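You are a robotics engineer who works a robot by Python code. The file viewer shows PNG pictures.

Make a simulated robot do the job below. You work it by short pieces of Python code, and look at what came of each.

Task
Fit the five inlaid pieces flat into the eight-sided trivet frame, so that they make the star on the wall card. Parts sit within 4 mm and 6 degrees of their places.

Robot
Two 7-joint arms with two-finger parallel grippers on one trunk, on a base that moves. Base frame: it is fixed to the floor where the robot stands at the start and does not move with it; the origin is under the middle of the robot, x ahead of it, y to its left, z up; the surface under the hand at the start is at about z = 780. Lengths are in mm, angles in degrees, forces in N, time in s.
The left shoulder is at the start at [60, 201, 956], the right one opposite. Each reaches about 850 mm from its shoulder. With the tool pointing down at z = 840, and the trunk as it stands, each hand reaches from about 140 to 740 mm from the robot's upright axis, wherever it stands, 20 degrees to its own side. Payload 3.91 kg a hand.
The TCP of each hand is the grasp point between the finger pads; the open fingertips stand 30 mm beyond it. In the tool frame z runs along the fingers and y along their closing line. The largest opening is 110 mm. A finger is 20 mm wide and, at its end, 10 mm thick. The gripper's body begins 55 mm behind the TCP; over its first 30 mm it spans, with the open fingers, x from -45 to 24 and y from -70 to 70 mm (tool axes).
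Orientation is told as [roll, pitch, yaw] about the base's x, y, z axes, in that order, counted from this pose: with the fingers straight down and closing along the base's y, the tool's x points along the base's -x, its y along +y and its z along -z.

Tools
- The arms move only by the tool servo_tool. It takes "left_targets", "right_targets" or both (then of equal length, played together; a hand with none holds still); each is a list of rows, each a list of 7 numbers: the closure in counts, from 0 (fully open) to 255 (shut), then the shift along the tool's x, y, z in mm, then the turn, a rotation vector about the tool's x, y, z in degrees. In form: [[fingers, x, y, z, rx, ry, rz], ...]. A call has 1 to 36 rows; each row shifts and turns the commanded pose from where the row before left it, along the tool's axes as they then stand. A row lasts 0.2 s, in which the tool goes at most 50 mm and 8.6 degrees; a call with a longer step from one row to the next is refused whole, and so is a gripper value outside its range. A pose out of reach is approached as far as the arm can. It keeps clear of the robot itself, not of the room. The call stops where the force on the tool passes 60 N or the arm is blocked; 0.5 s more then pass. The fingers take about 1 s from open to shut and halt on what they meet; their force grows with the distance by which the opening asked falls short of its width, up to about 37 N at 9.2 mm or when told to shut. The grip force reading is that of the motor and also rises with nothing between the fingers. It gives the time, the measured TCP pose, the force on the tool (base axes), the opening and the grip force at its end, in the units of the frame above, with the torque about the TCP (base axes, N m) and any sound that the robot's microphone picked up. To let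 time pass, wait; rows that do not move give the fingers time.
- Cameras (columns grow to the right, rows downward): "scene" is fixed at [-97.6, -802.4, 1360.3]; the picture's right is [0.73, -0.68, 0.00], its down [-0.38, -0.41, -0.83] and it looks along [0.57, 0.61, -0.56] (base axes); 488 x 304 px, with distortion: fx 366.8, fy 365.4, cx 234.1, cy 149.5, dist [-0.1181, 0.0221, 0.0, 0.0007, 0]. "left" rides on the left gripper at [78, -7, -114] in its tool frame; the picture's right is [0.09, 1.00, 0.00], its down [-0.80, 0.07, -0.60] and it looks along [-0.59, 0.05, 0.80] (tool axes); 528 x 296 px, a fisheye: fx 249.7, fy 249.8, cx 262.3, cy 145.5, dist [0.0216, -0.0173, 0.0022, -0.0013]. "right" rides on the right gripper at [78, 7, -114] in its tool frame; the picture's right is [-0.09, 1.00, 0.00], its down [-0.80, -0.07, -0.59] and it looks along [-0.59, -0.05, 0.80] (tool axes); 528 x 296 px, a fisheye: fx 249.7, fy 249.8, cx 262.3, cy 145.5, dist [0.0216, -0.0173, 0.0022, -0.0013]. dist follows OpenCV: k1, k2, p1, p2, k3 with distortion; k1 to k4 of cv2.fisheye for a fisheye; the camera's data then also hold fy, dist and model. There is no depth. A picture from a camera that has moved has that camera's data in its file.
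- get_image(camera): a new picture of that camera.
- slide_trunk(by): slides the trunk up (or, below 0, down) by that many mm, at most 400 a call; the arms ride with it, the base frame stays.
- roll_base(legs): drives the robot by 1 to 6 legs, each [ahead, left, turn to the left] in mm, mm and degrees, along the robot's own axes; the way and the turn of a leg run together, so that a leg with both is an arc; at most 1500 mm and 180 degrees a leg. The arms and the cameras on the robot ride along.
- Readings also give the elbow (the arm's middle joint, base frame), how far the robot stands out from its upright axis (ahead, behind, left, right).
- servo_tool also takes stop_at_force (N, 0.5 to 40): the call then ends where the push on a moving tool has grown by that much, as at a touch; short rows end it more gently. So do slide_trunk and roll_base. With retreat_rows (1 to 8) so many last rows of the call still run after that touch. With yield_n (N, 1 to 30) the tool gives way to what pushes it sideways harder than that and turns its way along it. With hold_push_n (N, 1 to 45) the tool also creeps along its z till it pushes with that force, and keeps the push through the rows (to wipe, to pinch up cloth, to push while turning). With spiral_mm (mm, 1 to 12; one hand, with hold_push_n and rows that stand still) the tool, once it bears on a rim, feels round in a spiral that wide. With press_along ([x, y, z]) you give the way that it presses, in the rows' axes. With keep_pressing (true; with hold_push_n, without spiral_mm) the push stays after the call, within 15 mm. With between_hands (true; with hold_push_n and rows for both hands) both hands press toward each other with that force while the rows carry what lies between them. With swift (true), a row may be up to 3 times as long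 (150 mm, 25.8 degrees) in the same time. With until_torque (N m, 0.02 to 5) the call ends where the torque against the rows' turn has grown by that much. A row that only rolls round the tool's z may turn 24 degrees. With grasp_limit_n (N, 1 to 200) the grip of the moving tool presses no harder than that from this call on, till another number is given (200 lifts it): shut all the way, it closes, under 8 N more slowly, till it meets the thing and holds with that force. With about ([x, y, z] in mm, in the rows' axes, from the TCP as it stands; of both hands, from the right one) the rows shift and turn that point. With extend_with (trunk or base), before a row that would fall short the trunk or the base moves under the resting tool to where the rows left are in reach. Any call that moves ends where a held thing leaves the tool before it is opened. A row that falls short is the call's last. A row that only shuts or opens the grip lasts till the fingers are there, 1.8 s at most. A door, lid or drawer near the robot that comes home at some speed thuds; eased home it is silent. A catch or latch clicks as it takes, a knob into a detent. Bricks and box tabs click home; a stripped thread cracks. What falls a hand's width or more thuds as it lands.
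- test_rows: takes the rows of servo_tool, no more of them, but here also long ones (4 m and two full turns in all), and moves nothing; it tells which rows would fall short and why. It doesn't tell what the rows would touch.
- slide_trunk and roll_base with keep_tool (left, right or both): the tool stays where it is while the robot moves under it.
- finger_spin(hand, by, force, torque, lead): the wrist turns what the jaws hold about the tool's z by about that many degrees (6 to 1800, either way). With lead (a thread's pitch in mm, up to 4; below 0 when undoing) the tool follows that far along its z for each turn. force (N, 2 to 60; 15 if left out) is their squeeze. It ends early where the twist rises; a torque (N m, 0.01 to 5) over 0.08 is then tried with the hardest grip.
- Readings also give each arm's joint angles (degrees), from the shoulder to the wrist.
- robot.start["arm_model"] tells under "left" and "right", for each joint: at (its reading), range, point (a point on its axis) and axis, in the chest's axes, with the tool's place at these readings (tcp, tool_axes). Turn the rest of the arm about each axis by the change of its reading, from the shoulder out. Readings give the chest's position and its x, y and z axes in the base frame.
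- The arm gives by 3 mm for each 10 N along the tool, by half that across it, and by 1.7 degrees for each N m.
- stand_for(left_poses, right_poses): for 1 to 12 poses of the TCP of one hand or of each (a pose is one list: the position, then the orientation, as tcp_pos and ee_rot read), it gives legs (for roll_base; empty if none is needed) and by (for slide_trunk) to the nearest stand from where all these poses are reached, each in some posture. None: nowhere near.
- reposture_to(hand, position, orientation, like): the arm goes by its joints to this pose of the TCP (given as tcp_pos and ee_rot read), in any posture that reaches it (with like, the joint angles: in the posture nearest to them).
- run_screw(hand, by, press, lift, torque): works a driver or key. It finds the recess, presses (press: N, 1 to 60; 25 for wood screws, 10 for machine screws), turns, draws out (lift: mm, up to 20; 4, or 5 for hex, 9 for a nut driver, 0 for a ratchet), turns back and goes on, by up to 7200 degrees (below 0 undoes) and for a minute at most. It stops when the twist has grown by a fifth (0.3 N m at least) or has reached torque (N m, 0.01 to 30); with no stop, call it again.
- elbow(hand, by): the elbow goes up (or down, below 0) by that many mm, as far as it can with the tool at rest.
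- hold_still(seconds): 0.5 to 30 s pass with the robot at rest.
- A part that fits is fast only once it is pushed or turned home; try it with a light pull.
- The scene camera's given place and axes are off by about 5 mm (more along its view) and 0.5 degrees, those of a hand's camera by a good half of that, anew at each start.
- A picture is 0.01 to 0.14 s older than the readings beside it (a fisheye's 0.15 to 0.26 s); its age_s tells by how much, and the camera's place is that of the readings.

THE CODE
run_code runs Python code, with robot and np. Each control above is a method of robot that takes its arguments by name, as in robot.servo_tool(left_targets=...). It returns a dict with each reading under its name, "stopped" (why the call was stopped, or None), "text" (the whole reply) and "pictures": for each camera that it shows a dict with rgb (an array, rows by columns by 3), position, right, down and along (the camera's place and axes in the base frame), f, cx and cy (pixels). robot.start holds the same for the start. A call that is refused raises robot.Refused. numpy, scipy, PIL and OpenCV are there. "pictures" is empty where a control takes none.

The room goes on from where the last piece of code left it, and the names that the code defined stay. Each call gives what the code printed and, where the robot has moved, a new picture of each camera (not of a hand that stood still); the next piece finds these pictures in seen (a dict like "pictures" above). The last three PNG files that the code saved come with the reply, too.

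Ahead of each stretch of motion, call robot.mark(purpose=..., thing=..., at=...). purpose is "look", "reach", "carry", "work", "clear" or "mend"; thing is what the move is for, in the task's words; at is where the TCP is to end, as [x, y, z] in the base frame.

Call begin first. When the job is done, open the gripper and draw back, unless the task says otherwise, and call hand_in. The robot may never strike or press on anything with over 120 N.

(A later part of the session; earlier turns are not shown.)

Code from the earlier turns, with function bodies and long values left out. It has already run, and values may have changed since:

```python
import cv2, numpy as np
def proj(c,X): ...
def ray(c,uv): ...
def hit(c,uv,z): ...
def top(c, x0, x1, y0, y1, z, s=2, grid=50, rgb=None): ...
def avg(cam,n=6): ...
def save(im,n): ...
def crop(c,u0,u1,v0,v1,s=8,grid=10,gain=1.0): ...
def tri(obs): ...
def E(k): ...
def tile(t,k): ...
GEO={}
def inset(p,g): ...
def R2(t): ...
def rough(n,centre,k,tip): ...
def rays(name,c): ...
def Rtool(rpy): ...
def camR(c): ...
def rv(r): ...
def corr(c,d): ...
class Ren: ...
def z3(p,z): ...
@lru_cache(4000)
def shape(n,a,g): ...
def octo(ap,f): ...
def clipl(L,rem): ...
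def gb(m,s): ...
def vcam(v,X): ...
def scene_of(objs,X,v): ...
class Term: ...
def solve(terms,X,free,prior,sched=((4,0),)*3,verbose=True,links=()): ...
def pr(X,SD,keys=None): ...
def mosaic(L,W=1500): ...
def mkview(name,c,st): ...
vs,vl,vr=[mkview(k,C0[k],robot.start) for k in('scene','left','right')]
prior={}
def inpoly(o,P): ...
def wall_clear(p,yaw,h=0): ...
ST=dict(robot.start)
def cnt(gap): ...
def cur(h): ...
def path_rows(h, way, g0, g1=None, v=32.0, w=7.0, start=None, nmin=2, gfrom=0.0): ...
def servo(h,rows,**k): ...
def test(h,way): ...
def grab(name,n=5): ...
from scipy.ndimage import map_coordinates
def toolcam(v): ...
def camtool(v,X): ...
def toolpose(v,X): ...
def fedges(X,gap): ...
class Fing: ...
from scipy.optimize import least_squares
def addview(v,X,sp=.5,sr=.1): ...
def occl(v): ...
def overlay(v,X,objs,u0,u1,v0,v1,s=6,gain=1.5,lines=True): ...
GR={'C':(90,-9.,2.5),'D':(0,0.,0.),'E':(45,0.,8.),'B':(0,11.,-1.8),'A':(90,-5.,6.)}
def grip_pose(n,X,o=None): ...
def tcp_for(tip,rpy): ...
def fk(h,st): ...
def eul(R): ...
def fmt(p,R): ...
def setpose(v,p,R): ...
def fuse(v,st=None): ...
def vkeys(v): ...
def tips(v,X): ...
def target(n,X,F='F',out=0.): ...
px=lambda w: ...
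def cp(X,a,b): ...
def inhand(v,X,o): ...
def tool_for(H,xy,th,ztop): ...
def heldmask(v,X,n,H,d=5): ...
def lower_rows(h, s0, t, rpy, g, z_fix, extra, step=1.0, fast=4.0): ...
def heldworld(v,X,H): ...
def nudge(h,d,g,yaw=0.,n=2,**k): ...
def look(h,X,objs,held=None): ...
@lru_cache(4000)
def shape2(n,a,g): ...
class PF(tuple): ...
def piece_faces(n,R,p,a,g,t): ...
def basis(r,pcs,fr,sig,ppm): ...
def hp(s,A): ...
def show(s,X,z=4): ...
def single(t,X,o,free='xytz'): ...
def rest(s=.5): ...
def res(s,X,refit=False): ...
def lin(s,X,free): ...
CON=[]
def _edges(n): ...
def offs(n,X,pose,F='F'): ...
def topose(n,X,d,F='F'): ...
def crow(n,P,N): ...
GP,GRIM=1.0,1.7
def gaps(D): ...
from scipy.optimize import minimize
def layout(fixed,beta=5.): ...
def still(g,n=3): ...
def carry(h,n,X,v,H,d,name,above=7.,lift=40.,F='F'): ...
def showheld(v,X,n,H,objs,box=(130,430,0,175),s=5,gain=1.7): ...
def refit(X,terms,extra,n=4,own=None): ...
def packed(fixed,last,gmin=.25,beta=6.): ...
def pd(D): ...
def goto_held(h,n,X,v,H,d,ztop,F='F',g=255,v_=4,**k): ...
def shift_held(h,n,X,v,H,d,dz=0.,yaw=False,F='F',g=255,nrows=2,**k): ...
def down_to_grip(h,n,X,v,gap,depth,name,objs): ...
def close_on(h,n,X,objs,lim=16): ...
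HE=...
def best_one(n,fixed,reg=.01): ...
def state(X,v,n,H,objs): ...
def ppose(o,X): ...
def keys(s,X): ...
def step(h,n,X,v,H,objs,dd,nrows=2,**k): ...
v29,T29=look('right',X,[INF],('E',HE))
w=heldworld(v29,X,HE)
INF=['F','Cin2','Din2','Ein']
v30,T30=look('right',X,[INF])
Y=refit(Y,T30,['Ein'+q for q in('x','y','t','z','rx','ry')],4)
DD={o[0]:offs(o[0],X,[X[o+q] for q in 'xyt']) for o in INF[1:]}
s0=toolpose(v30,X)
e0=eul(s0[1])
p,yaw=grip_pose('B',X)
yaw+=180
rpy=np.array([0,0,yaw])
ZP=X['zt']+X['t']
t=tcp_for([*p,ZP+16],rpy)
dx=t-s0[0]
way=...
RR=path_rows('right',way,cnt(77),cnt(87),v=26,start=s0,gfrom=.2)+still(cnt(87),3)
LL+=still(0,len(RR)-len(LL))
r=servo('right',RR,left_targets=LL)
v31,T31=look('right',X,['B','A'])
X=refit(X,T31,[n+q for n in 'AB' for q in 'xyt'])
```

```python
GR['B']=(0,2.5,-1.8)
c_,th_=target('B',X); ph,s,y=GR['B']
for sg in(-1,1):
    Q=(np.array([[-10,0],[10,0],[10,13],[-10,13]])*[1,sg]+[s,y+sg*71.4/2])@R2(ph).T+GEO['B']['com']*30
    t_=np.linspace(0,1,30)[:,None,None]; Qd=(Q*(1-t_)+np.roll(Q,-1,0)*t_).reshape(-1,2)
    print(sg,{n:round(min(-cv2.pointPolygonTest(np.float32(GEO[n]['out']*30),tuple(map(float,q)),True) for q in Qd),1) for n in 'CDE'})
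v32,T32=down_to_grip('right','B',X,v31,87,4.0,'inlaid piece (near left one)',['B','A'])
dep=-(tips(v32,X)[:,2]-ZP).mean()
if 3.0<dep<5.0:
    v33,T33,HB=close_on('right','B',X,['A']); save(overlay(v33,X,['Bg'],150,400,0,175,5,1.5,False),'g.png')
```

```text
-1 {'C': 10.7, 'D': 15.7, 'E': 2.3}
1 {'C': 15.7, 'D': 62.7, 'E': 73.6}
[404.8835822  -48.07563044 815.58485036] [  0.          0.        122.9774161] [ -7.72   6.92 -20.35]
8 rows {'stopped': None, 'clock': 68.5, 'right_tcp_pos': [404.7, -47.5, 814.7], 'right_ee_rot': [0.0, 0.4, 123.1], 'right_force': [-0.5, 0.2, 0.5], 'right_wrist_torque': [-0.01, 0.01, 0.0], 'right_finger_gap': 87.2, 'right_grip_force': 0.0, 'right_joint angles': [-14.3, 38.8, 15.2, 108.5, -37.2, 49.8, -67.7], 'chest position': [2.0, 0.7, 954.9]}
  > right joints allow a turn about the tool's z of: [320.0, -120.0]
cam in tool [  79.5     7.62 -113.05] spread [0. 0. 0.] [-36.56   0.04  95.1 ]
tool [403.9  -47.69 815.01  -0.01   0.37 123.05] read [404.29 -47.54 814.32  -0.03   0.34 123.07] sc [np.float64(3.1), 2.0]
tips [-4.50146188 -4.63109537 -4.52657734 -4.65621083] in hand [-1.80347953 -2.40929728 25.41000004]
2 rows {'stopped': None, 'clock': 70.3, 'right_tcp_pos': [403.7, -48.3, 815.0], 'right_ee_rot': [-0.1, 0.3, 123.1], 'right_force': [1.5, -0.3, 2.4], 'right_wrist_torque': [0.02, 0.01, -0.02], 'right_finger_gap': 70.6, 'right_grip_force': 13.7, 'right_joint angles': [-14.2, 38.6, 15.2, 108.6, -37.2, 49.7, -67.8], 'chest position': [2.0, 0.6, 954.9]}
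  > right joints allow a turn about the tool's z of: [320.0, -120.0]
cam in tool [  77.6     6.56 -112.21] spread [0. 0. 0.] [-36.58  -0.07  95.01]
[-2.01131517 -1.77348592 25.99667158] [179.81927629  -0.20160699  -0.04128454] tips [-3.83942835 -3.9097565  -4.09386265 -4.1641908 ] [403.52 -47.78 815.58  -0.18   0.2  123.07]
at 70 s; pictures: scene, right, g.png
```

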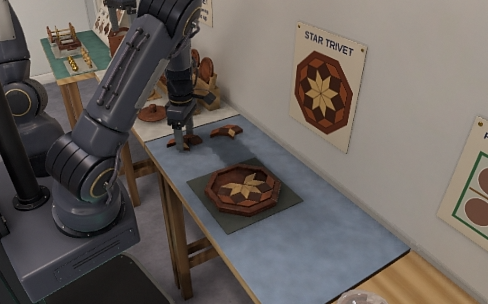

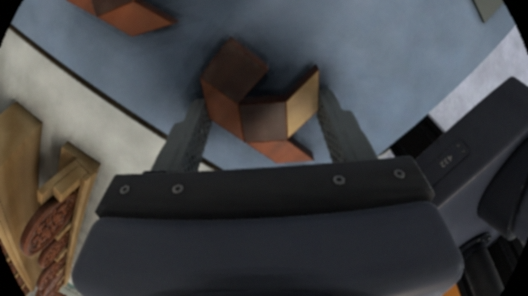

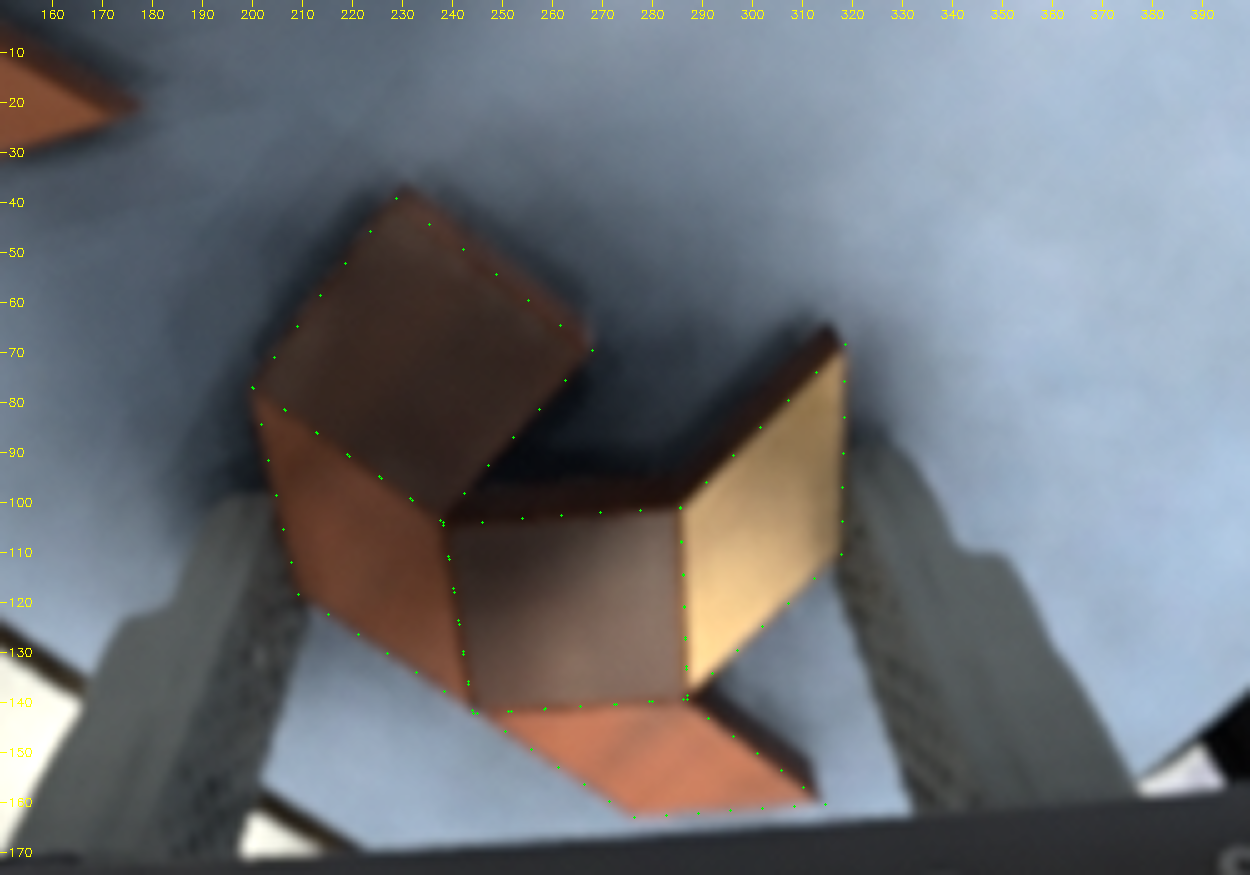

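```python
X['zf_fit']=X['zf']
def carry(h,n,X,v,H,d,name,above=7.,F='F'):
    xy,th=topose(n,X,d,F); t,rpy=tool_for(H,xy,th,X['zin']+X['t']+above); s0=toolpose(v,X); e0=eul(s0[1]); print(t,rpy)
    robot.mark(purpose='carry',thing=name,at=t.tolist()); dx=t-s0[0]; dx[2]=0; zt=t[2]+20
    way=[(s0[0]+[0,0,18],e0),(np.r_[(s0[0]+dx*.15)[:2],zt],e0+(rpy-e0)*.15),(np.r_[(s0[0]+dx*.92)[:2],zt+2],e0+(rpy-e0)*.94),(t+[0,0,10],rpy),(t,rpy)]
    return servo(h,path_rows(h,way,255,v=22,w=7.5,start=s0)+still(255,3))
pd(layout(DD)); dB=best_one('B',DD,.05); pd(dict(DD,B=dB))
r=carry('right','B',X,v33,HB,dB,'inlaid piece (near left one)',above=5.)
v34,T34=look('right',X,[INF],('B',HB)); D=state(X,v34,'B',HB,INF)
save(showheld(v34,X,'B',HB,INF,(160,440,0,175),5),'g.png')
```

```text
{'C': [-2.17, 1.31, 0.24], 'D': [-0.79, 0.56, -0.63], 'E': [-0.25, -0.13, -0.12], 'A': [-0.54, -0.39, 0.33], 'B': [-1.6, 0.18, 0.89]} {'AB': 0.83, 'Arim': 0.94, 'AE': 1.02, 'BC': 0.1, 'Brim': 0.1, 'CD': 1.62, 'Crim': 0.34, 'DE': 0.11, 'Drim': 1.59, 'Erim': 1.55}
{'C': [-2.17, 1.31, 0.24], 'D': [-0.79, 0.56, -0.63], 'E': [-0.25, -0.13, -0.12], 'B': [-1.49, 0.4, 0.6]} {'BC': 0.1, 'Brim': 0.13, 'CD': 1.62, 'Crim': 0.34, 'DE': 0.11, 'Drim': 1.59, 'Erim': 1.55}
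[ 419.18960965 -300.41185537  842.45135759] [-0.18087005  0.20147572 78.21584924]
19 rows {'stopped': None, 'clock': 74.2, 'right_tcp_pos': [420.2, -299.6, 841.3], 'right_ee_rot': [-0.1, 0.0, 78.5], 'right_force': [0.8, 0.7, 0.4], 'right_wrist_torque': [0.0, 0.01, -0.02], 'right_finger_gap': 70.6, 'right_grip_force': 13.6, 'right_joint angles': [11.6, 21.0, 2.1, 108.0, -27.1, 50.6, -70.8], 'chest position': [1.8, 0.1, 954.9]}
  > right joints allow a turn about the tool's z of: [320.0, -110.0]
cam in tool [  81.02    6.28 -111.21] spread [0. 0. 0.] [-36.35  -0.05  95.13]
tool [ 420.17 -302.07  840.42   -0.05    0.14   78.56] read [ 419.94 -301.03  840.21   -0.14    0.08   78.43] sc [np.float64(2.6)]
[ 422.31 -300.52  814.42   -0.13    0.06 -101.4 ]
{'C': [-2.17, 1.31, 0.24], 'D': [-0.79, 0.56, -0.63], 'E': [-0.25, -0.13, -0.12], 'B': [-0.11, 1.63, 0.94]} {'BC': -1.38, 'Brim': -0.38, 'CD': 1.62, 'Crim': 0.34, 'DE': 0.11, 'Drim': 1.59, 'Erim': 1.55}
at 74 s; pictures: scene, right, g.png
```

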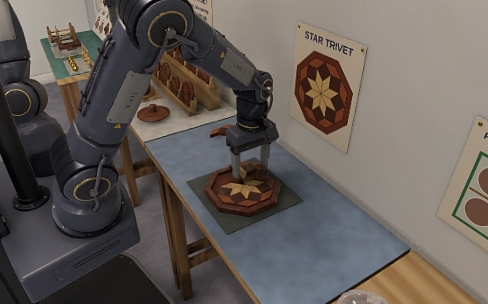

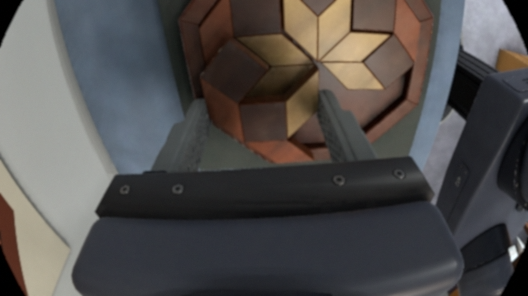

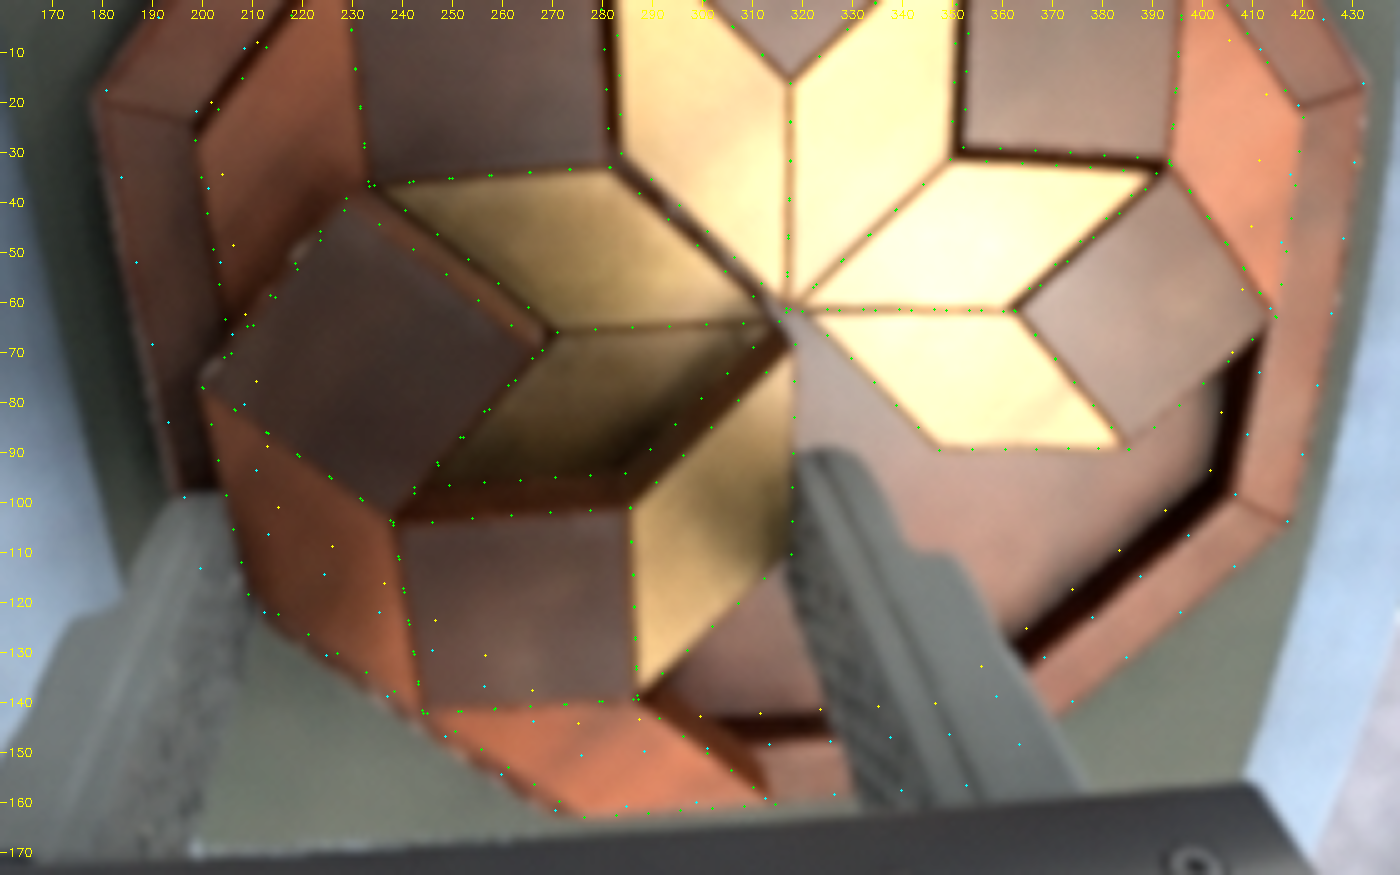

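```python
pk=[o+q for o in INF[1:] for q in 'xyt']
X=refit(X,T34,pk,5); D=state(X,v34,'B',HB,INF); print(fmt(*toolpose(v34,X)))
DD={k:D[k] for k in 'CDE'}
def best_nb(n,fixed,reg=.01):
    from scipy.special import logsumexp
    def f(x):
        D=dict(fixed,**{n:x}); L=[GP-crow(a,P,N)@D[a]+crow(m,P,N)@D[m] for a,m,P,N in CON if m and n in(a,m) and a in D and m in D]
        return logsumexp(-6*np.array(L))/6+reg*(x-fixed['C'])@(x-fixed['C'])
    return minimize(f,np.zeros(3)).x
dB=best_nb('B',DD,.1); pd(dict(DD,B=dB)); pd(dict(DD,B=best_one('B',DD,.05)))
for a,m,P,N in CON:
    if 'B' in(a,m): print(a,m,P.round(0),round(np.degrees(np.arctan2(N[1],N[0]))),end=' | ')
T34[0].prep(X); save(T34[0].show(X,3),'h1.png')
```

```text
Cin2x=411.12(0.10)  Cin2y=-342.87(0.16)  Cin2t=-102.01(0.15)  Din2x=369.93(0.12)  Din2y=-354.39(0.11)  Din2t=-103.03(0.11)  Einx=332.75(0.09)  Einy=-332.18(0.12)  Eint=-102.66(0.11)
[ 421.7  -300.73  814.48    0.14    0.14 -101.59]
{'C': [-1.84, 0.57, 0.33], 'D': [-0.57, -0.07, -0.69], 'E': [-0.09, -0.61, -0.32], 'B': [0.22, 1.08, 0.75]} {'BC': -1.34, 'Brim': 0.26, 'CD': 1.5, 'Crim': 1.06, 'DE': 0.11, 'Drim': 1.85, 'Erim': 1.05}
[ 419.42 -302.29  840.47   -0.32    0.06   78.37]
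{'C': [-1.84, 0.57, 0.33], 'D': [-0.57, -0.07, -0.69], 'E': [-0.09, -0.61, -0.32], 'B': [-2.2, 0.63, 0.21]} {'BC': 0.93, 'Brim': -0.46, 'CD': 1.5, 'Crim': 1.06, 'DE': 0.11, 'Drim': 1.85, 'Erim': 1.05}
{'C': [-1.84, 0.57, 0.33], 'D': [-0.57, -0.07, -0.69], 'E': [-0.09, -0.61, -0.32], 'B': [-1.36, -0.02, 0.54]} {'BC': 0.45, 'Brim': 0.43, 'CD': 1.5, 'Crim': 1.06, 'DE': 0.11, 'Drim': 1.85, 'Erim': 1.05}
A B [-52.  21.] 135 | A B [-72.   1.] 135 | A B [-1.  0.] 90 | A B [-29.   0.] 90 | A B [-31.   1.] 45 | A B [-51.  21.] 45 | B C [21. 52.] 45 | B C [ 1. 72.] 45 | B None [-1. 72.] 90 | B None [-29.  72.] 90 | B None [-31.  72.] 135 | B None [-51.  52.] 135 | B None [-52.  51.] 135 | B None [-72.  31.] 135 | B None [-72.  29.] -180 | B None [-72.   1.] -180 | B C [-1.  1.] 45 | B C [-21.  21.] 45 | B C [-21.  22.] 0 | B C [-21.  50.] 0 | B C [-21.  51.] -135 | B C [-1. 31.] -135 | B C [ 1. 31.] -45 | B C [21. 51.] -45 |
at 74 s; pictures: h1.png
```

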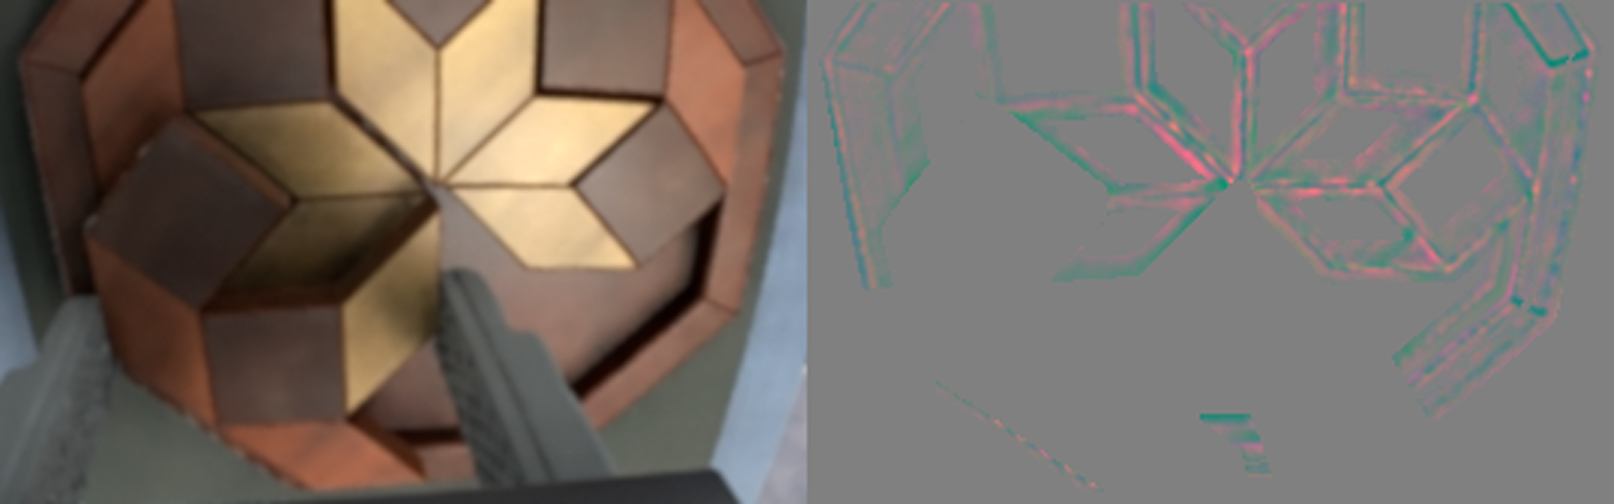

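```python
def steps(h,n,X,v,H,objs,L,**k):
    w0=heldworld(v,X,H); R=toolpose(v,X)[1]; q0=np.array(ST[h+'_joint angles']); L=np.array([list(d)+[0]*(4-len(d)) for d in L],float)
    r=servo(h,[[255,*(R.T@d[:3]),*(R.T@[0,0,d[3]])] for d in L]+still(255,3),**k)
    v,T=look(h,X,[objs],(n,H)); D=state(X,v,n,H,objs); print('asked',L.sum(0).round(2),'moved',(heldworld(v,X,H)-w0).round(2),'dq',(np.array(ST[h+'_joint angles'])-q0).round(1),'tips z',tips(v,X)[:,2].round(1)); return v,T,D
robot.mark(purpose='carry',thing='inlaid piece (near left one)',at=[420,-298,839])
v35,T35,D=steps('right','B',X,v34,HB,INF,[(0,2,0,-.25),(0.05,2,0,-.25),(0,0,0),(0,-.78,-.7),(0,-.78,-.7)])
```

```text
8 rows {'stopped': None, 'clock': 75.9, 'right_tcp_pos': [420.1, -298.3, 837.5], 'right_ee_rot': [-0.1, 0.0, 78.0], 'right_force': [-1.0, 0.8, 0.7], 'right_wrist_torque': [0.01, 0.03, -0.01], 'right_finger_gap': 70.6, 'right_grip_force': 13.7, 'right_joint angles': [11.2, 21.4, 2.0, 108.2, -27.2, 50.2, -69.7], 'chest position': [1.9, 0.1, 954.9]}
  > right joints allow a turn about the tool's z of: [320.0, -110.0]
cam in tool [  78.64    5.68 -113.71] spread [0. 0. 0.] [-36.42   0.05  95.09]
tool [ 419.71 -299.01  837.72   -0.23    0.01   77.89] read [ 420.28 -298.3   837.7    -0.09    0.04   77.94] sc [np.float64(2.6)]
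[ 421.97 -297.44  811.73    0.05    0.19 -102.07]
{'C': [-1.84, 0.57, 0.33], 'D': [-0.57, -0.07, -0.69], 'E': [-0.09, -0.61, -0.32], 'B': [-3.05, 0.64, 0.27]} {'BC': 0.36, 'Brim': -1.31, 'CD': 1.5, 'Crim': 1.06, 'DE': 0.11, 'Drim': 1.85, 'Erim': 1.05}
asked [ 0.05  2.44 -1.4  -0.5 ] moved [ 0.27  3.29 -2.75 -0.09  0.05 -0.48] dq [-0.4  0.4 -0.1  0.2 -0.1 -0.4  1.1] tips z [807.9 807.9 807.6 807.6]
at 76 s; pictures: scene, right
```

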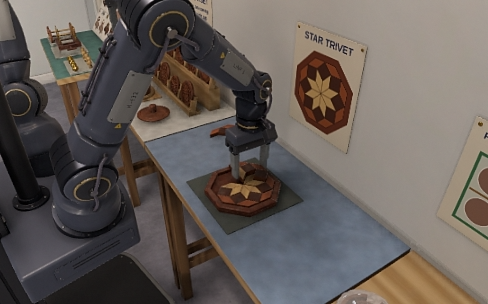

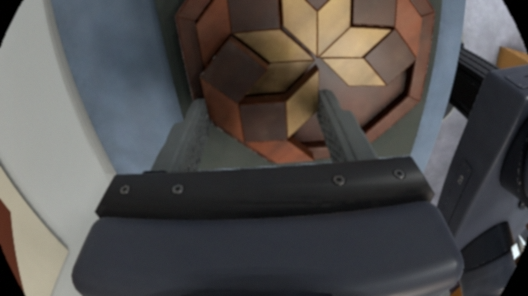

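```python
v36,T36,D=steps('right','B',X,v35,HB,INF,[(-.1,-.7,0),(0,0,0),(0,0,-.7),(0,0,-.7)],stop_at_force=3)
save(showheld(v36,X,'B',HB,INF,(160,440,0,175),5),'g.png')
```

```text
7 rows {'stopped': None, 'clock': 77.5, 'right_tcp_pos': [420.3, -298.5, 836.4], 'right_ee_rot': [-0.1, 0.0, 78.0], 'right_force': [-0.5, 0.2, -0.4], 'right_wrist_torque': [0.02, -0.01, 0.02], 'right_finger_gap': 70.6, 'right_grip_force': 14.2, 'right_joint angles': [11.3, 21.6, 2.0, 108.2, -27.3, 49.9, -69.7], 'chest position': [1.9, 0.1, 954.9]}
  > right joints allow a turn about the tool's z of: [320.0, -110.0]
cam in tool [  77.82    6.16 -111.81] spread [0. 0. 0.] [-36.54   0.08  95.17]
tool [ 419.93 -299.46  836.18   -0.22    0.02   77.93] read [ 420.56 -298.13  835.91   -0.11   -0.01   77.92] sc [np.float64(2.7)]
[ 422.18 -297.89  810.19    0.04    0.19 -102.03]
{'C': [-1.84, 0.57, 0.33], 'D': [-0.57, -0.07, -0.69], 'E': [-0.09, -0.61, -0.32], 'B': [-2.66, 0.94, 0.31]} {'BC': 0.87, 'Brim': -0.96, 'CD': 1.5, 'Crim': 1.06, 'DE': 0.11, 'Drim': 1.85, 'Erim': 1.05}
asked [-0.1 -0.7 -1.4  0. ] moved [ 0.21 -0.45 -1.54 -0.01  0.    0.04] dq [ 0.1  0.2  0.   0.  -0.1 -0.3  0. ] tips z [806.3 806.3 806.  806. ]
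at 78 s; pictures: scene, g.png
```

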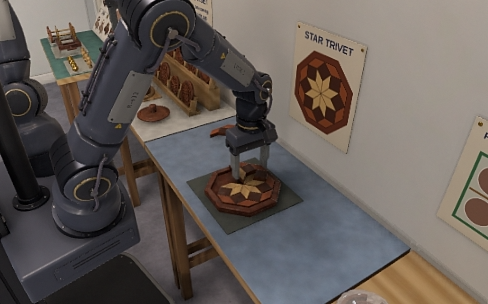

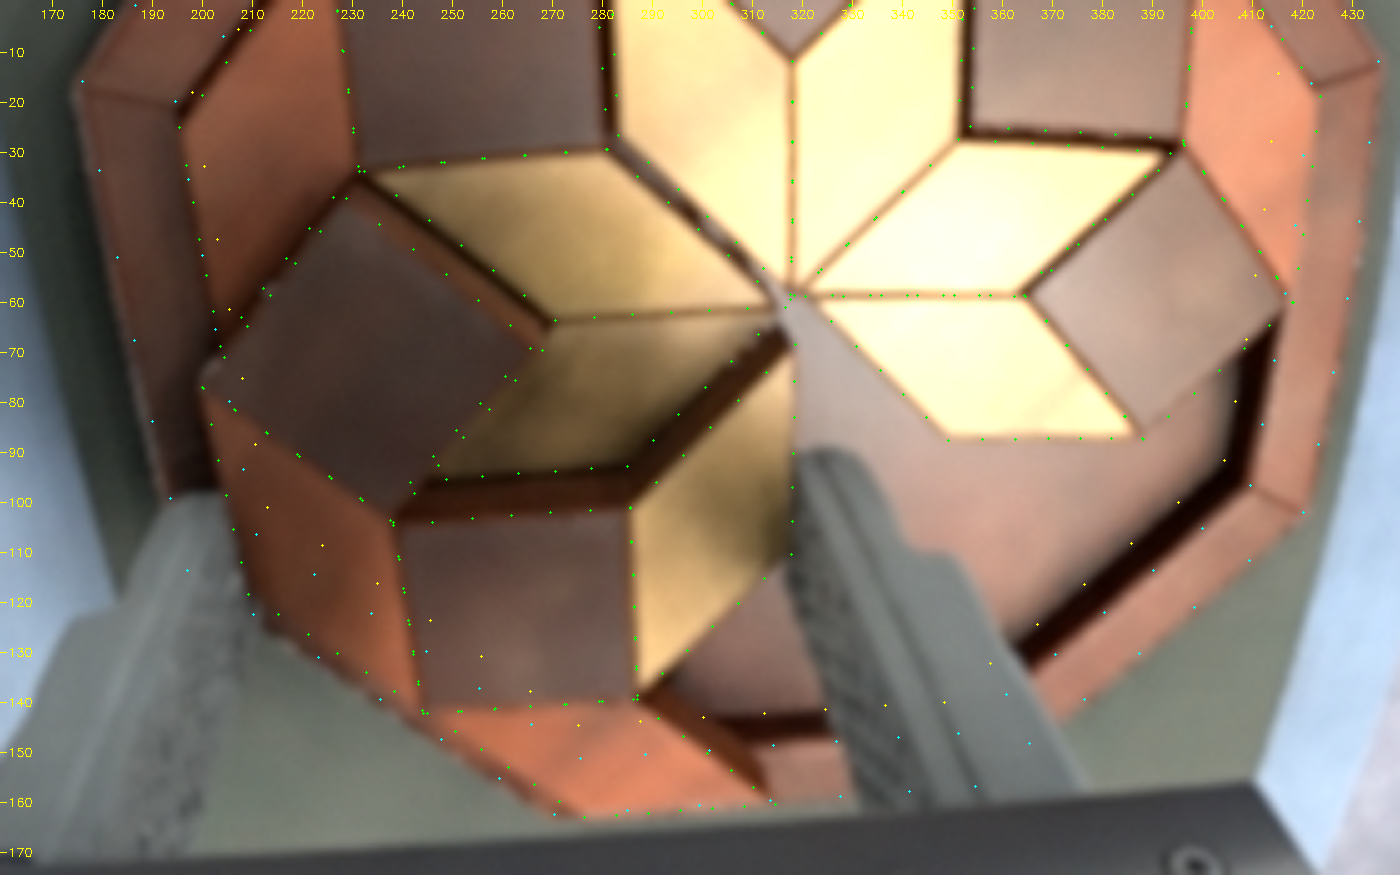

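```python
v37,T37,D=steps('right','B',X,v36,HB,INF,[(-.45,-1.1,0)]*3,stop_at_force=4)
X=refit(X,T37,pk,5); D=state(X,v37,'B',HB,INF)
save(showheld(v37,X,'B',HB,INF,(160,440,0,175),5),'g.png')
```

```text
6 rows {'stopped': None, 'clock': 78.9, 'right_tcp_pos': [418.6, -302.0, 836.2], 'right_ee_rot': [-0.1, 0.0, 78.0], 'right_force': [-0.1, 0.4, -0.2], 'right_wrist_torque': [-0.03, -0.01, 0.01], 'right_finger_gap': 70.6, 'right_grip_force': 14.1, 'right_joint angles': [11.7, 21.3, 1.9, 108.4, -27.2, 49.9, -70.3], 'chest position': [1.8, 0.1, 954.9]}
  > right joints allow a turn about the tool's z of: [320.0, -110.0]
cam in tool [  78.22    6.59 -114.21] spread [0. 0. 0.] [-36.35   0.05  95.08]
tool [ 418.   -302.22  836.72   -0.22    0.06   78.  ] read [ 418.46 -301.65  836.51   -0.09    0.06   77.97] sc [np.float64(2.8)]
[ 420.24 -300.67  810.73    0.04    0.14 -101.96]
{'C': [-1.84, 0.57, 0.33], 'D': [-0.57, -0.07, -0.69], 'E': [-0.09, -0.61, -0.32], 'B': [0.48, -0.36, 0.38]} {'BC': -1.33, 'Brim': 1.88, 'CD': 1.5, 'Crim': 1.06, 'DE': 0.11, 'Drim': 1.85, 'Erim': 1.05}
asked [-1.35 -3.3   0.    0.  ] moved [-1.94 -2.78  0.54  0.   -0.05  0.07] dq [ 0.4 -0.3 -0.1  0.2  0.1  0.  -0.6] tips z [806.9 806.9 806.6 806.6]
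Cin2x=411.70(0.13)  Cin2y=-344.08(0.15)  Cin2t=-103.80(0.18)  Din2x=369.90(0.13)  Din2y=-354.53(0.11)  Din2t=-103.10(0.11)  Einx=332.79(0.10)  Einy=-332.31(0.11)  Eint=-102.61(0.12)
[ 420.33 -300.99  810.96    0.07    0.24 -102.06]
{'C': [-0.78, 1.4, -1.46], 'D': [-0.42, -0.06, -0.76], 'E': [0.02, -0.54, -0.27], 'B': [0.77, -0.2, 0.28]} {'BC': -1.58, 'Brim': 1.77, 'CD': 1.7, 'Crim': -0.12, 'DE': 0.11, 'Drim': 1.71, 'Erim': 1.1}
at 79 s; pictures: scene, g.png
```

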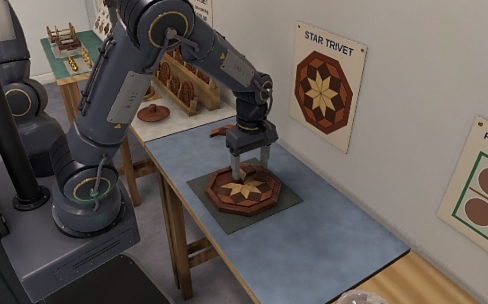

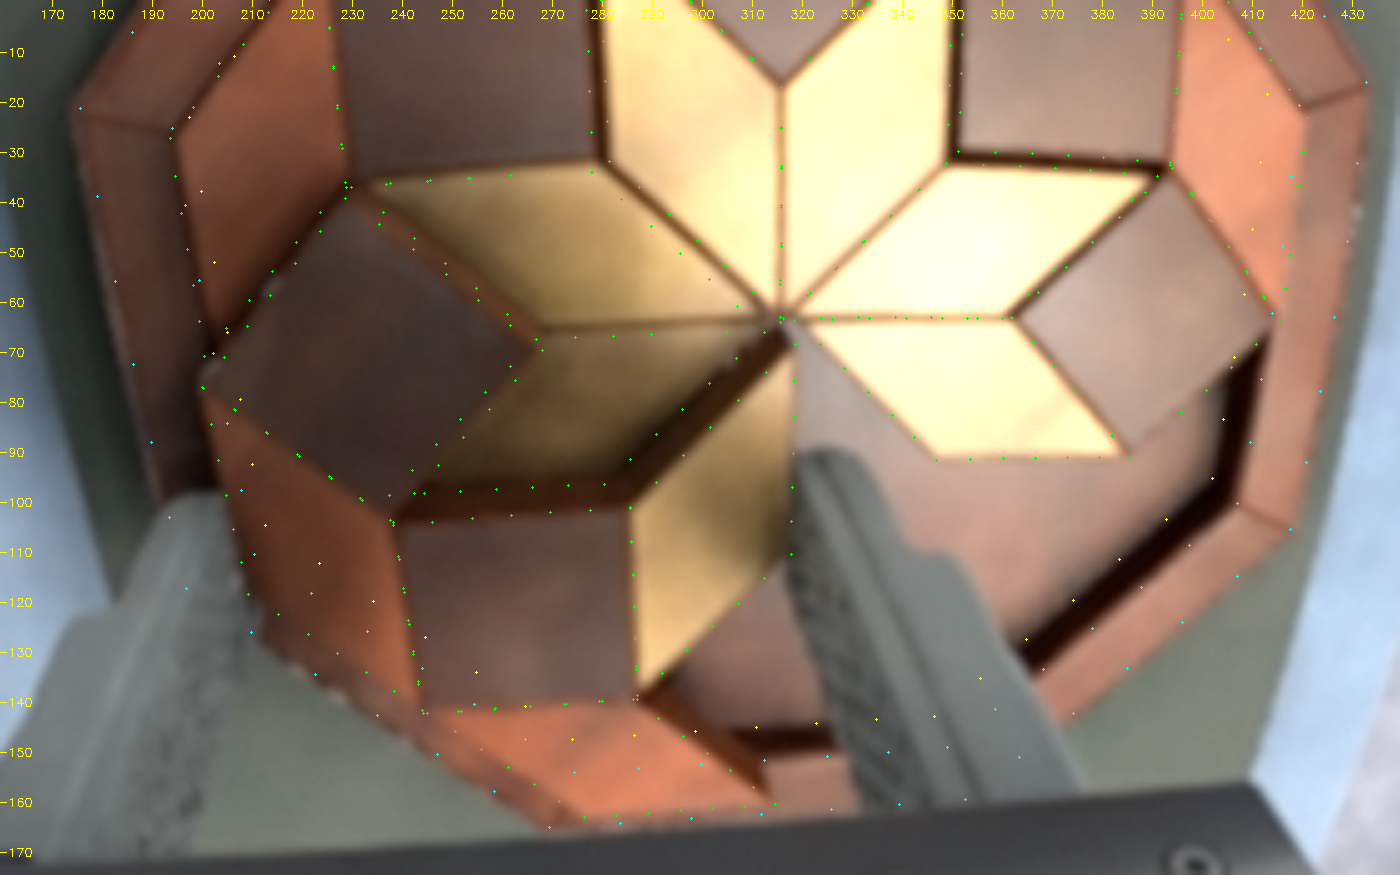

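```python
xy,th=topose('C',X,np.array([-.1,-.3,.2])); X.update(Cin2x=xy[0],Cin2y=xy[1],Cin2t=th)
X,SD=solve(T37,X,vkeys(v37)+pk,prior,((5,1),)*3+((4,0),)*3,verbose=False); D=state(X,v37,'B',HB,INF); print(T37[0].sc)
save(showheld(v37,X,'B',HB,INF,(160,440,0,175),5),'g.png')
```

```text
[ 420.38 -300.58  810.79    0.03    0.11 -101.94]
{'C': [-0.06, 0.44, -0.13], 'D': [-0.72, 0.04, -0.65], 'E': [-0.19, -0.45, -0.18], 'B': [0.36, -0.24, 0.4]} {'BC': 0.29, 'Brim': 1.75, 'CD': 0.63, 'Crim': 1.22, 'DE': 0.1, 'Drim': 1.9, 'Erim': 1.22}
2.4706852596307733
at 79 s; pictures: g.png
```

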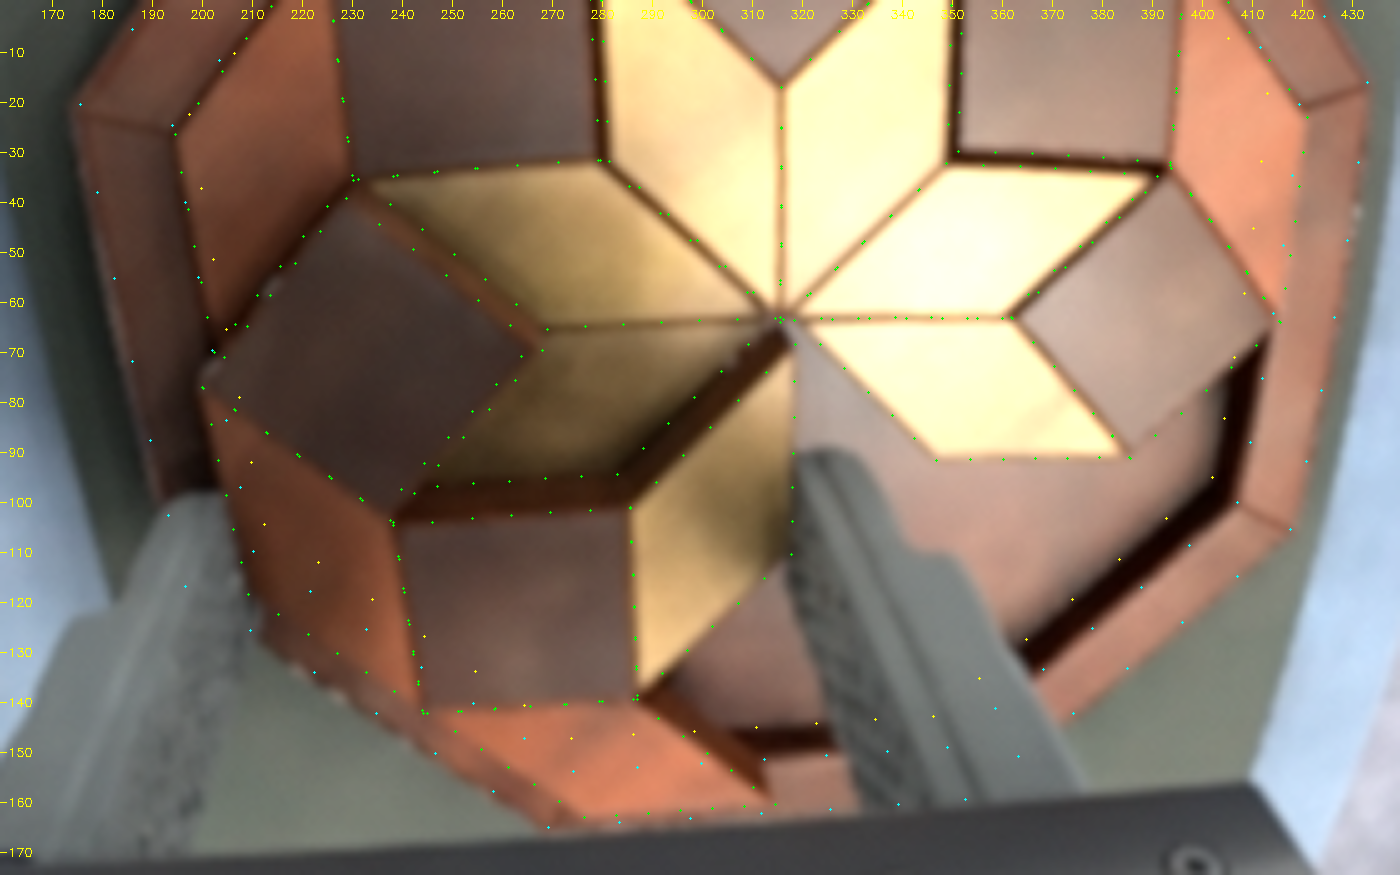

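```python
DD={k:D[k] for k in 'CDE'}; pd(packed(DD,'A'))
robot.mark(purpose='carry',thing='inlaid piece (near left one)',at=[419.5,-302,831])
v38,T38,D=steps('right','B',X,v37,HB,INF,[(.2,0,-1),(.2,0,-1.1),(.2,-.1,-1.1),(.2,-.1,-1),(.1,0,-.9)],stop_at_force=4)
X=refit(X,T38,pk,4); D=state(X,v38,'B',HB,INF); pd(dict(D,A=best_one('A',D)))
save(showheld(v38,X,'B',HB,INF,(160,440,0,175),5),'g.png')
```

```text
{'C': [-0.06, 0.44, -0.13], 'D': [-0.72, 0.04, -0.65], 'E': [-0.19, -0.45, -0.18], 'A': [-0.48, 0.0, -0.27], 'B': [-0.25, 0.87, -0.05]} {'AB': 1.49, 'Arim': 1.17, 'AE': 1.11, 'BC': 0.84, 'Brim': 0.83, 'CD': 0.63, 'Crim': 1.22, 'DE': 0.1, 'Drim': 1.9, 'Erim': 1.22}
8 rows {'stopped': None, 'clock': 80.7, 'right_tcp_pos': [419.9, -303.1, 831.1], 'right_ee_rot': [0.1, 0.0, 77.9], 'right_force': [-1.1, 2.2, -0.5], 'right_wrist_torque': [0.07, 0.02, -0.06], 'right_finger_gap': 70.6, 'right_grip_force': 13.4, 'right_joint angles': [12.0, 22.0, 1.7, 108.4, -27.3, 49.1, -70.2], 'chest position': [1.8, 0.2, 954.9]}
  > right joints allow a turn about the tool's z of: [320.0, -110.0]
cam in tool [  79.25    6.83 -112.89] spread [0. 0. 0.] [-36.38   0.04  95.21]
tool [ 419.25 -301.82  830.8     0.16    0.54   78.12] read [ 419.49 -303.04  830.94    0.05    0.02   77.77] sc [np.float64(2.9)]
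[ 421.28 -300.44  804.78   -0.34   -0.33 -101.84]
{'C': [-0.06, 0.44, -0.13], 'D': [-0.72, 0.04, -0.65], 'E': [-0.19, -0.45, -0.18], 'B': [0.03, 0.61, 0.5]} {'BC': 0.39, 'Brim': 0.85, 'CD': 0.63, 'Crim': 1.22, 'DE': 0.1, 'Drim': 1.9, 'Erim': 1.22}
asked [ 0.9 -0.2 -5.1  0. ] moved [ 0.9   0.14 -6.01 -0.37 -0.44  0.1 ] dq [ 0.3  0.7 -0.2  0.  -0.1 -0.8  0.1] tips z [800.8 800.6 801.  800.8]
Cin2x=409.68(0.10)  Cin2y=-345.00(0.11)  Cin2t=-102.26(0.15)  Din2x=369.88(0.10)  Din2y=-354.44(0.07)  Din2t=-102.65(0.10)  Einx=333.03(0.07)  Einy=-332.09(0.09)  Eint=-102.55(0.10)
[ 421.05 -300.65  804.55   -0.31    0.2  -102.03]
{'C': [0.54, -0.38, 0.08], 'D': [-0.5, -0.1, -0.31], 'E': [-0.24, -0.36, -0.22], 'B': [0.28, 0.43, 0.31]} {'BC': 0.38, 'Brim': 1.12, 'CD': -0.12, 'Crim': 1.56, 'DE': 0.54, 'Drim': 1.99, 'Erim': 1.32}
{'C': [0.54, -0.38, 0.08], 'D': [-0.5, -0.1, -0.31], 'E': [-0.24, -0.36, -0.22], 'B': [0.28, 0.43, 0.31], 'A': [-0.32, -0.41, -0.01]} {'AB': 0.87, 'Arim': 1.18, 'AE': 0.95, 'BC': 0.38, 'Brim': 1.12, 'CD': -0.12, 'Crim': 1.56, 'DE': 0.54, 'Drim': 1.99, 'Erim': 1.32}
at 81 s; pictures: scene, right, g.png
```

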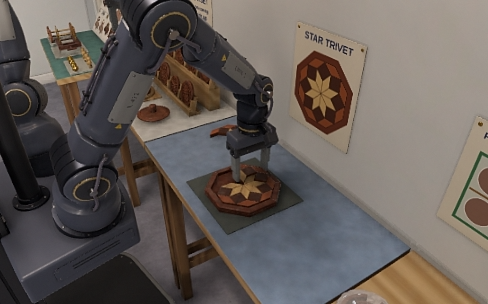

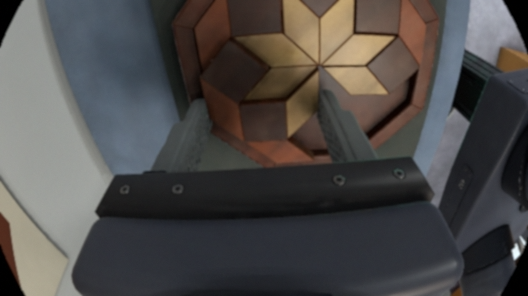

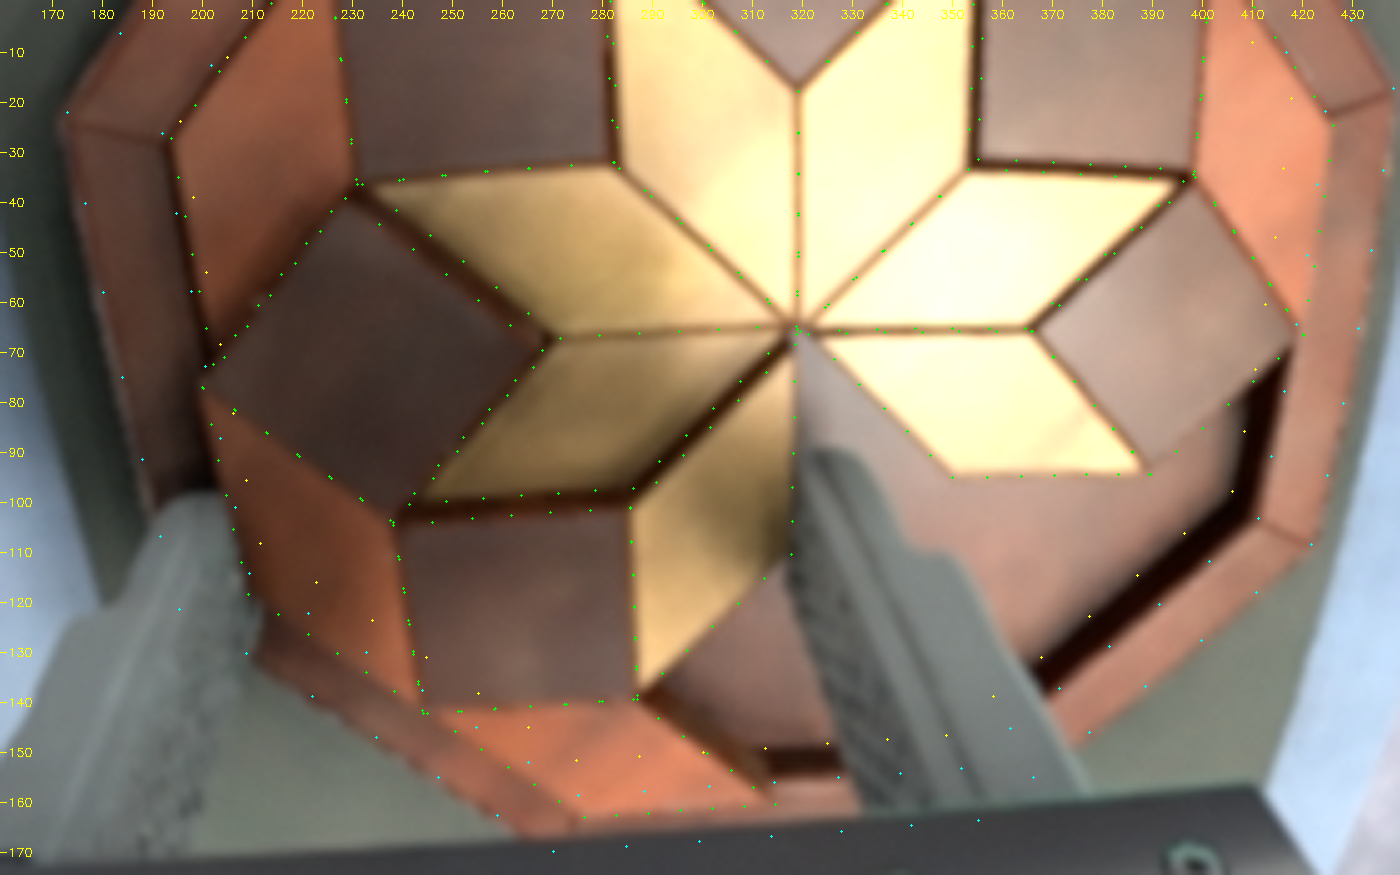

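```python
r=rest(.6); print(r['right_force'],r['right_wrist_torque'],r['right_tcp_pos'],r['right_ee_rot'],r['right_joint angles'])
vs2=grab('scene')
a=crop(vs['c'],180,310,150,240,6,gain=1.8); b=crop(vs2['c'],180,310,150,240,6,gain=1.8); save(np.hstack([a,b]),'s.png')
def shiftfit(A,B,box):
    u0,u1,v0,v1=box; U,V=np.meshgrid(np.arange(u0,u1),np.arange(v0,v1)); a=gb(A.mean(2),.7)[v0:v1,u0:u1]; b=gb(B.mean(2),.7)
    return least_squares(lambda p:(map_coordinates(b,[V+p[1],U+p[0]],order=3)*p[2]+p[3]-a).ravel(),[0,0,1,0],loss='soft_l1').x[:2].round(2)
for nm,box in(('frame near',(240,260,210,220)),('frame left',(200,209,183,198)),('frame nl',(212,226,205,214)),('mat',(220,236,226,238)),('mat l',(182,195,176,187))): print(nm,shiftfit(vs['c']['rgb'],vs2['c']['rgb'],box))
```

```text
[-1.1, 1.9, -0.7] [0.08, 0.06, -0.11] [419.9, -303.2, 831.2] [0.1, 0.0, 77.9] [12.0, 22.0, 1.7, 108.4, -27.3, 49.1, -70.2]
frame near [0.11 0.15]
frame left [ 0.01 -0.14]
frame nl [0.   0.01]
mat [0.01 0.01]
mat l [ 0. -0.]
at 81 s; pictures: scene, s.png
```

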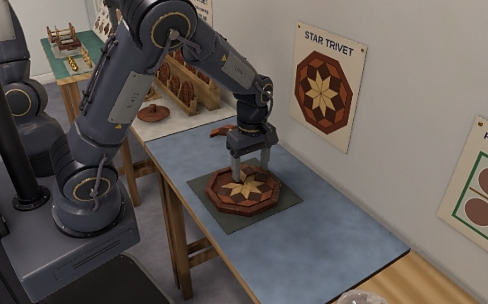

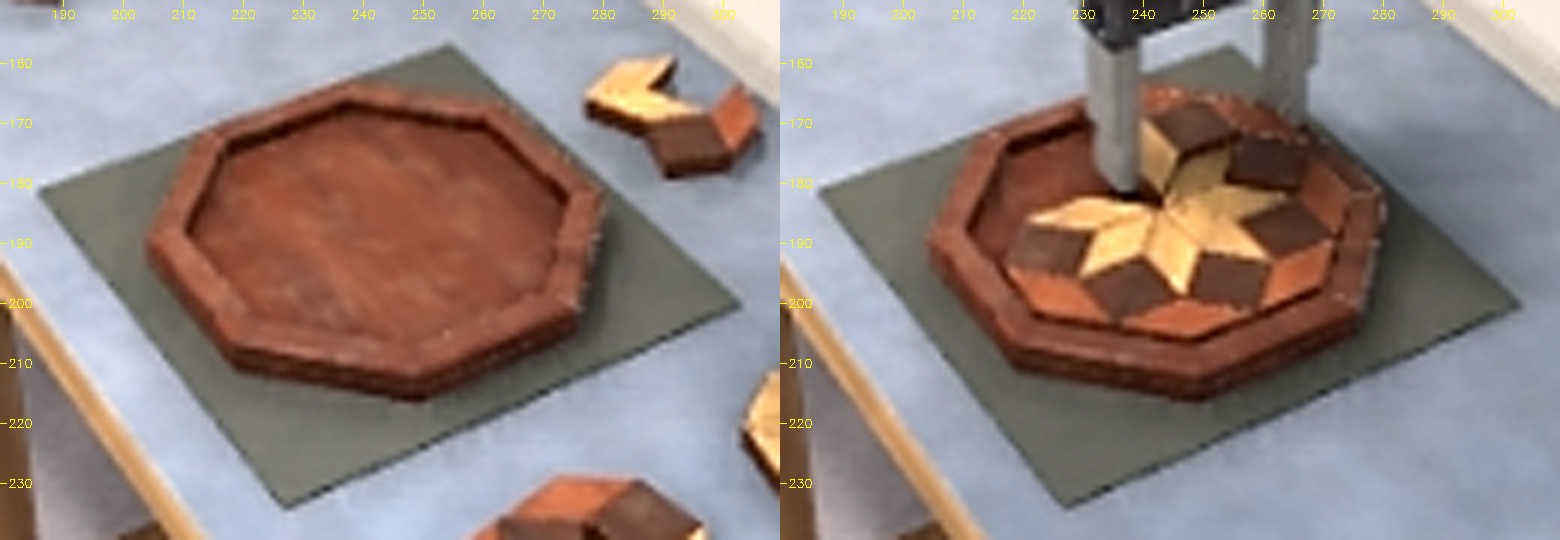

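```python
robot.mark(purpose='clear',thing='inlaid piece (near left one)',at=[420,-303,831])
w=heldworld(v38,X,HB)
r=servo('right',still(cnt(76),5))
X.update(Binx=w[0],Biny=w[1],Bint=w[5]); INF=['F','Cin2','Din2','Ein','Bin']; pk=[o+q for o in INF[1:] for q in 'xyt']
v39,T39=look('right',X,[INF]); X,SD=solve(T39,X,vkeys(v39)+pk,prior,((5,1),)*2+((4,0),)*3,verbose=False)
Y=dict(X,Binz=X['zin'],Binrx=0.,Binry=0.); Y=refit(Y,T39,['Bin'+q for q in('x','y','t','z','rx','ry')],4); print('seated top',X['zin'],tips(v39,X)[:,2],fmt(*toolpose(v39,X)))
DD={o[0]:offs(o[0],X,[X[o+q] for q in 'xyt']) for o in INF[1:]}; pd(dict(DD,A=best_one('A',DD)))
save(overlay(v39,X,INF,160,450,0,175,5,1.6,False),'g.png')
```

```text
5 rows {'stopped': None, 'clock': 82.9, 'right_tcp_pos': [420.4, -303.0, 831.2], 'right_ee_rot': [-0.3, 0.3, 77.7], 'right_force': [0.3, -0.6, 0.1], 'right_wrist_torque': [-0.02, 0.03, 0.0], 'right_finger_gap': 76.5, 'right_grip_force': 0.0, 'right_joint angles': [11.7, 22.0, 1.6, 108.6, -27.7, 48.9, -69.7], 'chest position': [1.8, 0.1, 954.9]}
  > right joints allow a turn about the tool's z of: [320.0, -110.0]
cam in tool [  78.39    7.42 -113.83] spread [0. 0. 0.] [-36.5    0.11  95.04]
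tool [ 418.86 -302.2   831.12   -0.35   -0.14   77.85] read [ 419.59 -302.33  831.27   -0.25    0.25   77.7 ] sc [np.float64(2.9)]
Binx=420.98(0.05)  Biny=-302.02(0.12)  Bint=-102.91(0.11)  Binz=800.67(0.20)  Binrx=0.01(0.36)  Binry=-0.51(0.15)
seated top 801.2530717265995 [801.90027506 801.97720518 801.23354369 801.31047381] [ 418.69 -303.3   831.6    -0.44   -0.22   77.59]
{'C': [1.27, -0.27, -0.42], 'D': [0.36, -0.38, -0.45], 'E': [0.3, -0.56, -0.31], 'B': [2.01, 0.63, -0.67], 'A': [0.16, -0.44, -0.23]} {'AB': 0.88, 'Arim': 1.1, 'AE': 1.03, 'BC': 0.06, 'Brim': 1.06, 'CD': 0.37, 'Crim': 0.89, 'DE': 0.76, 'Drim': 1.11, 'Erim': 0.86}
at 83 s; pictures: scene, right, g.png
```

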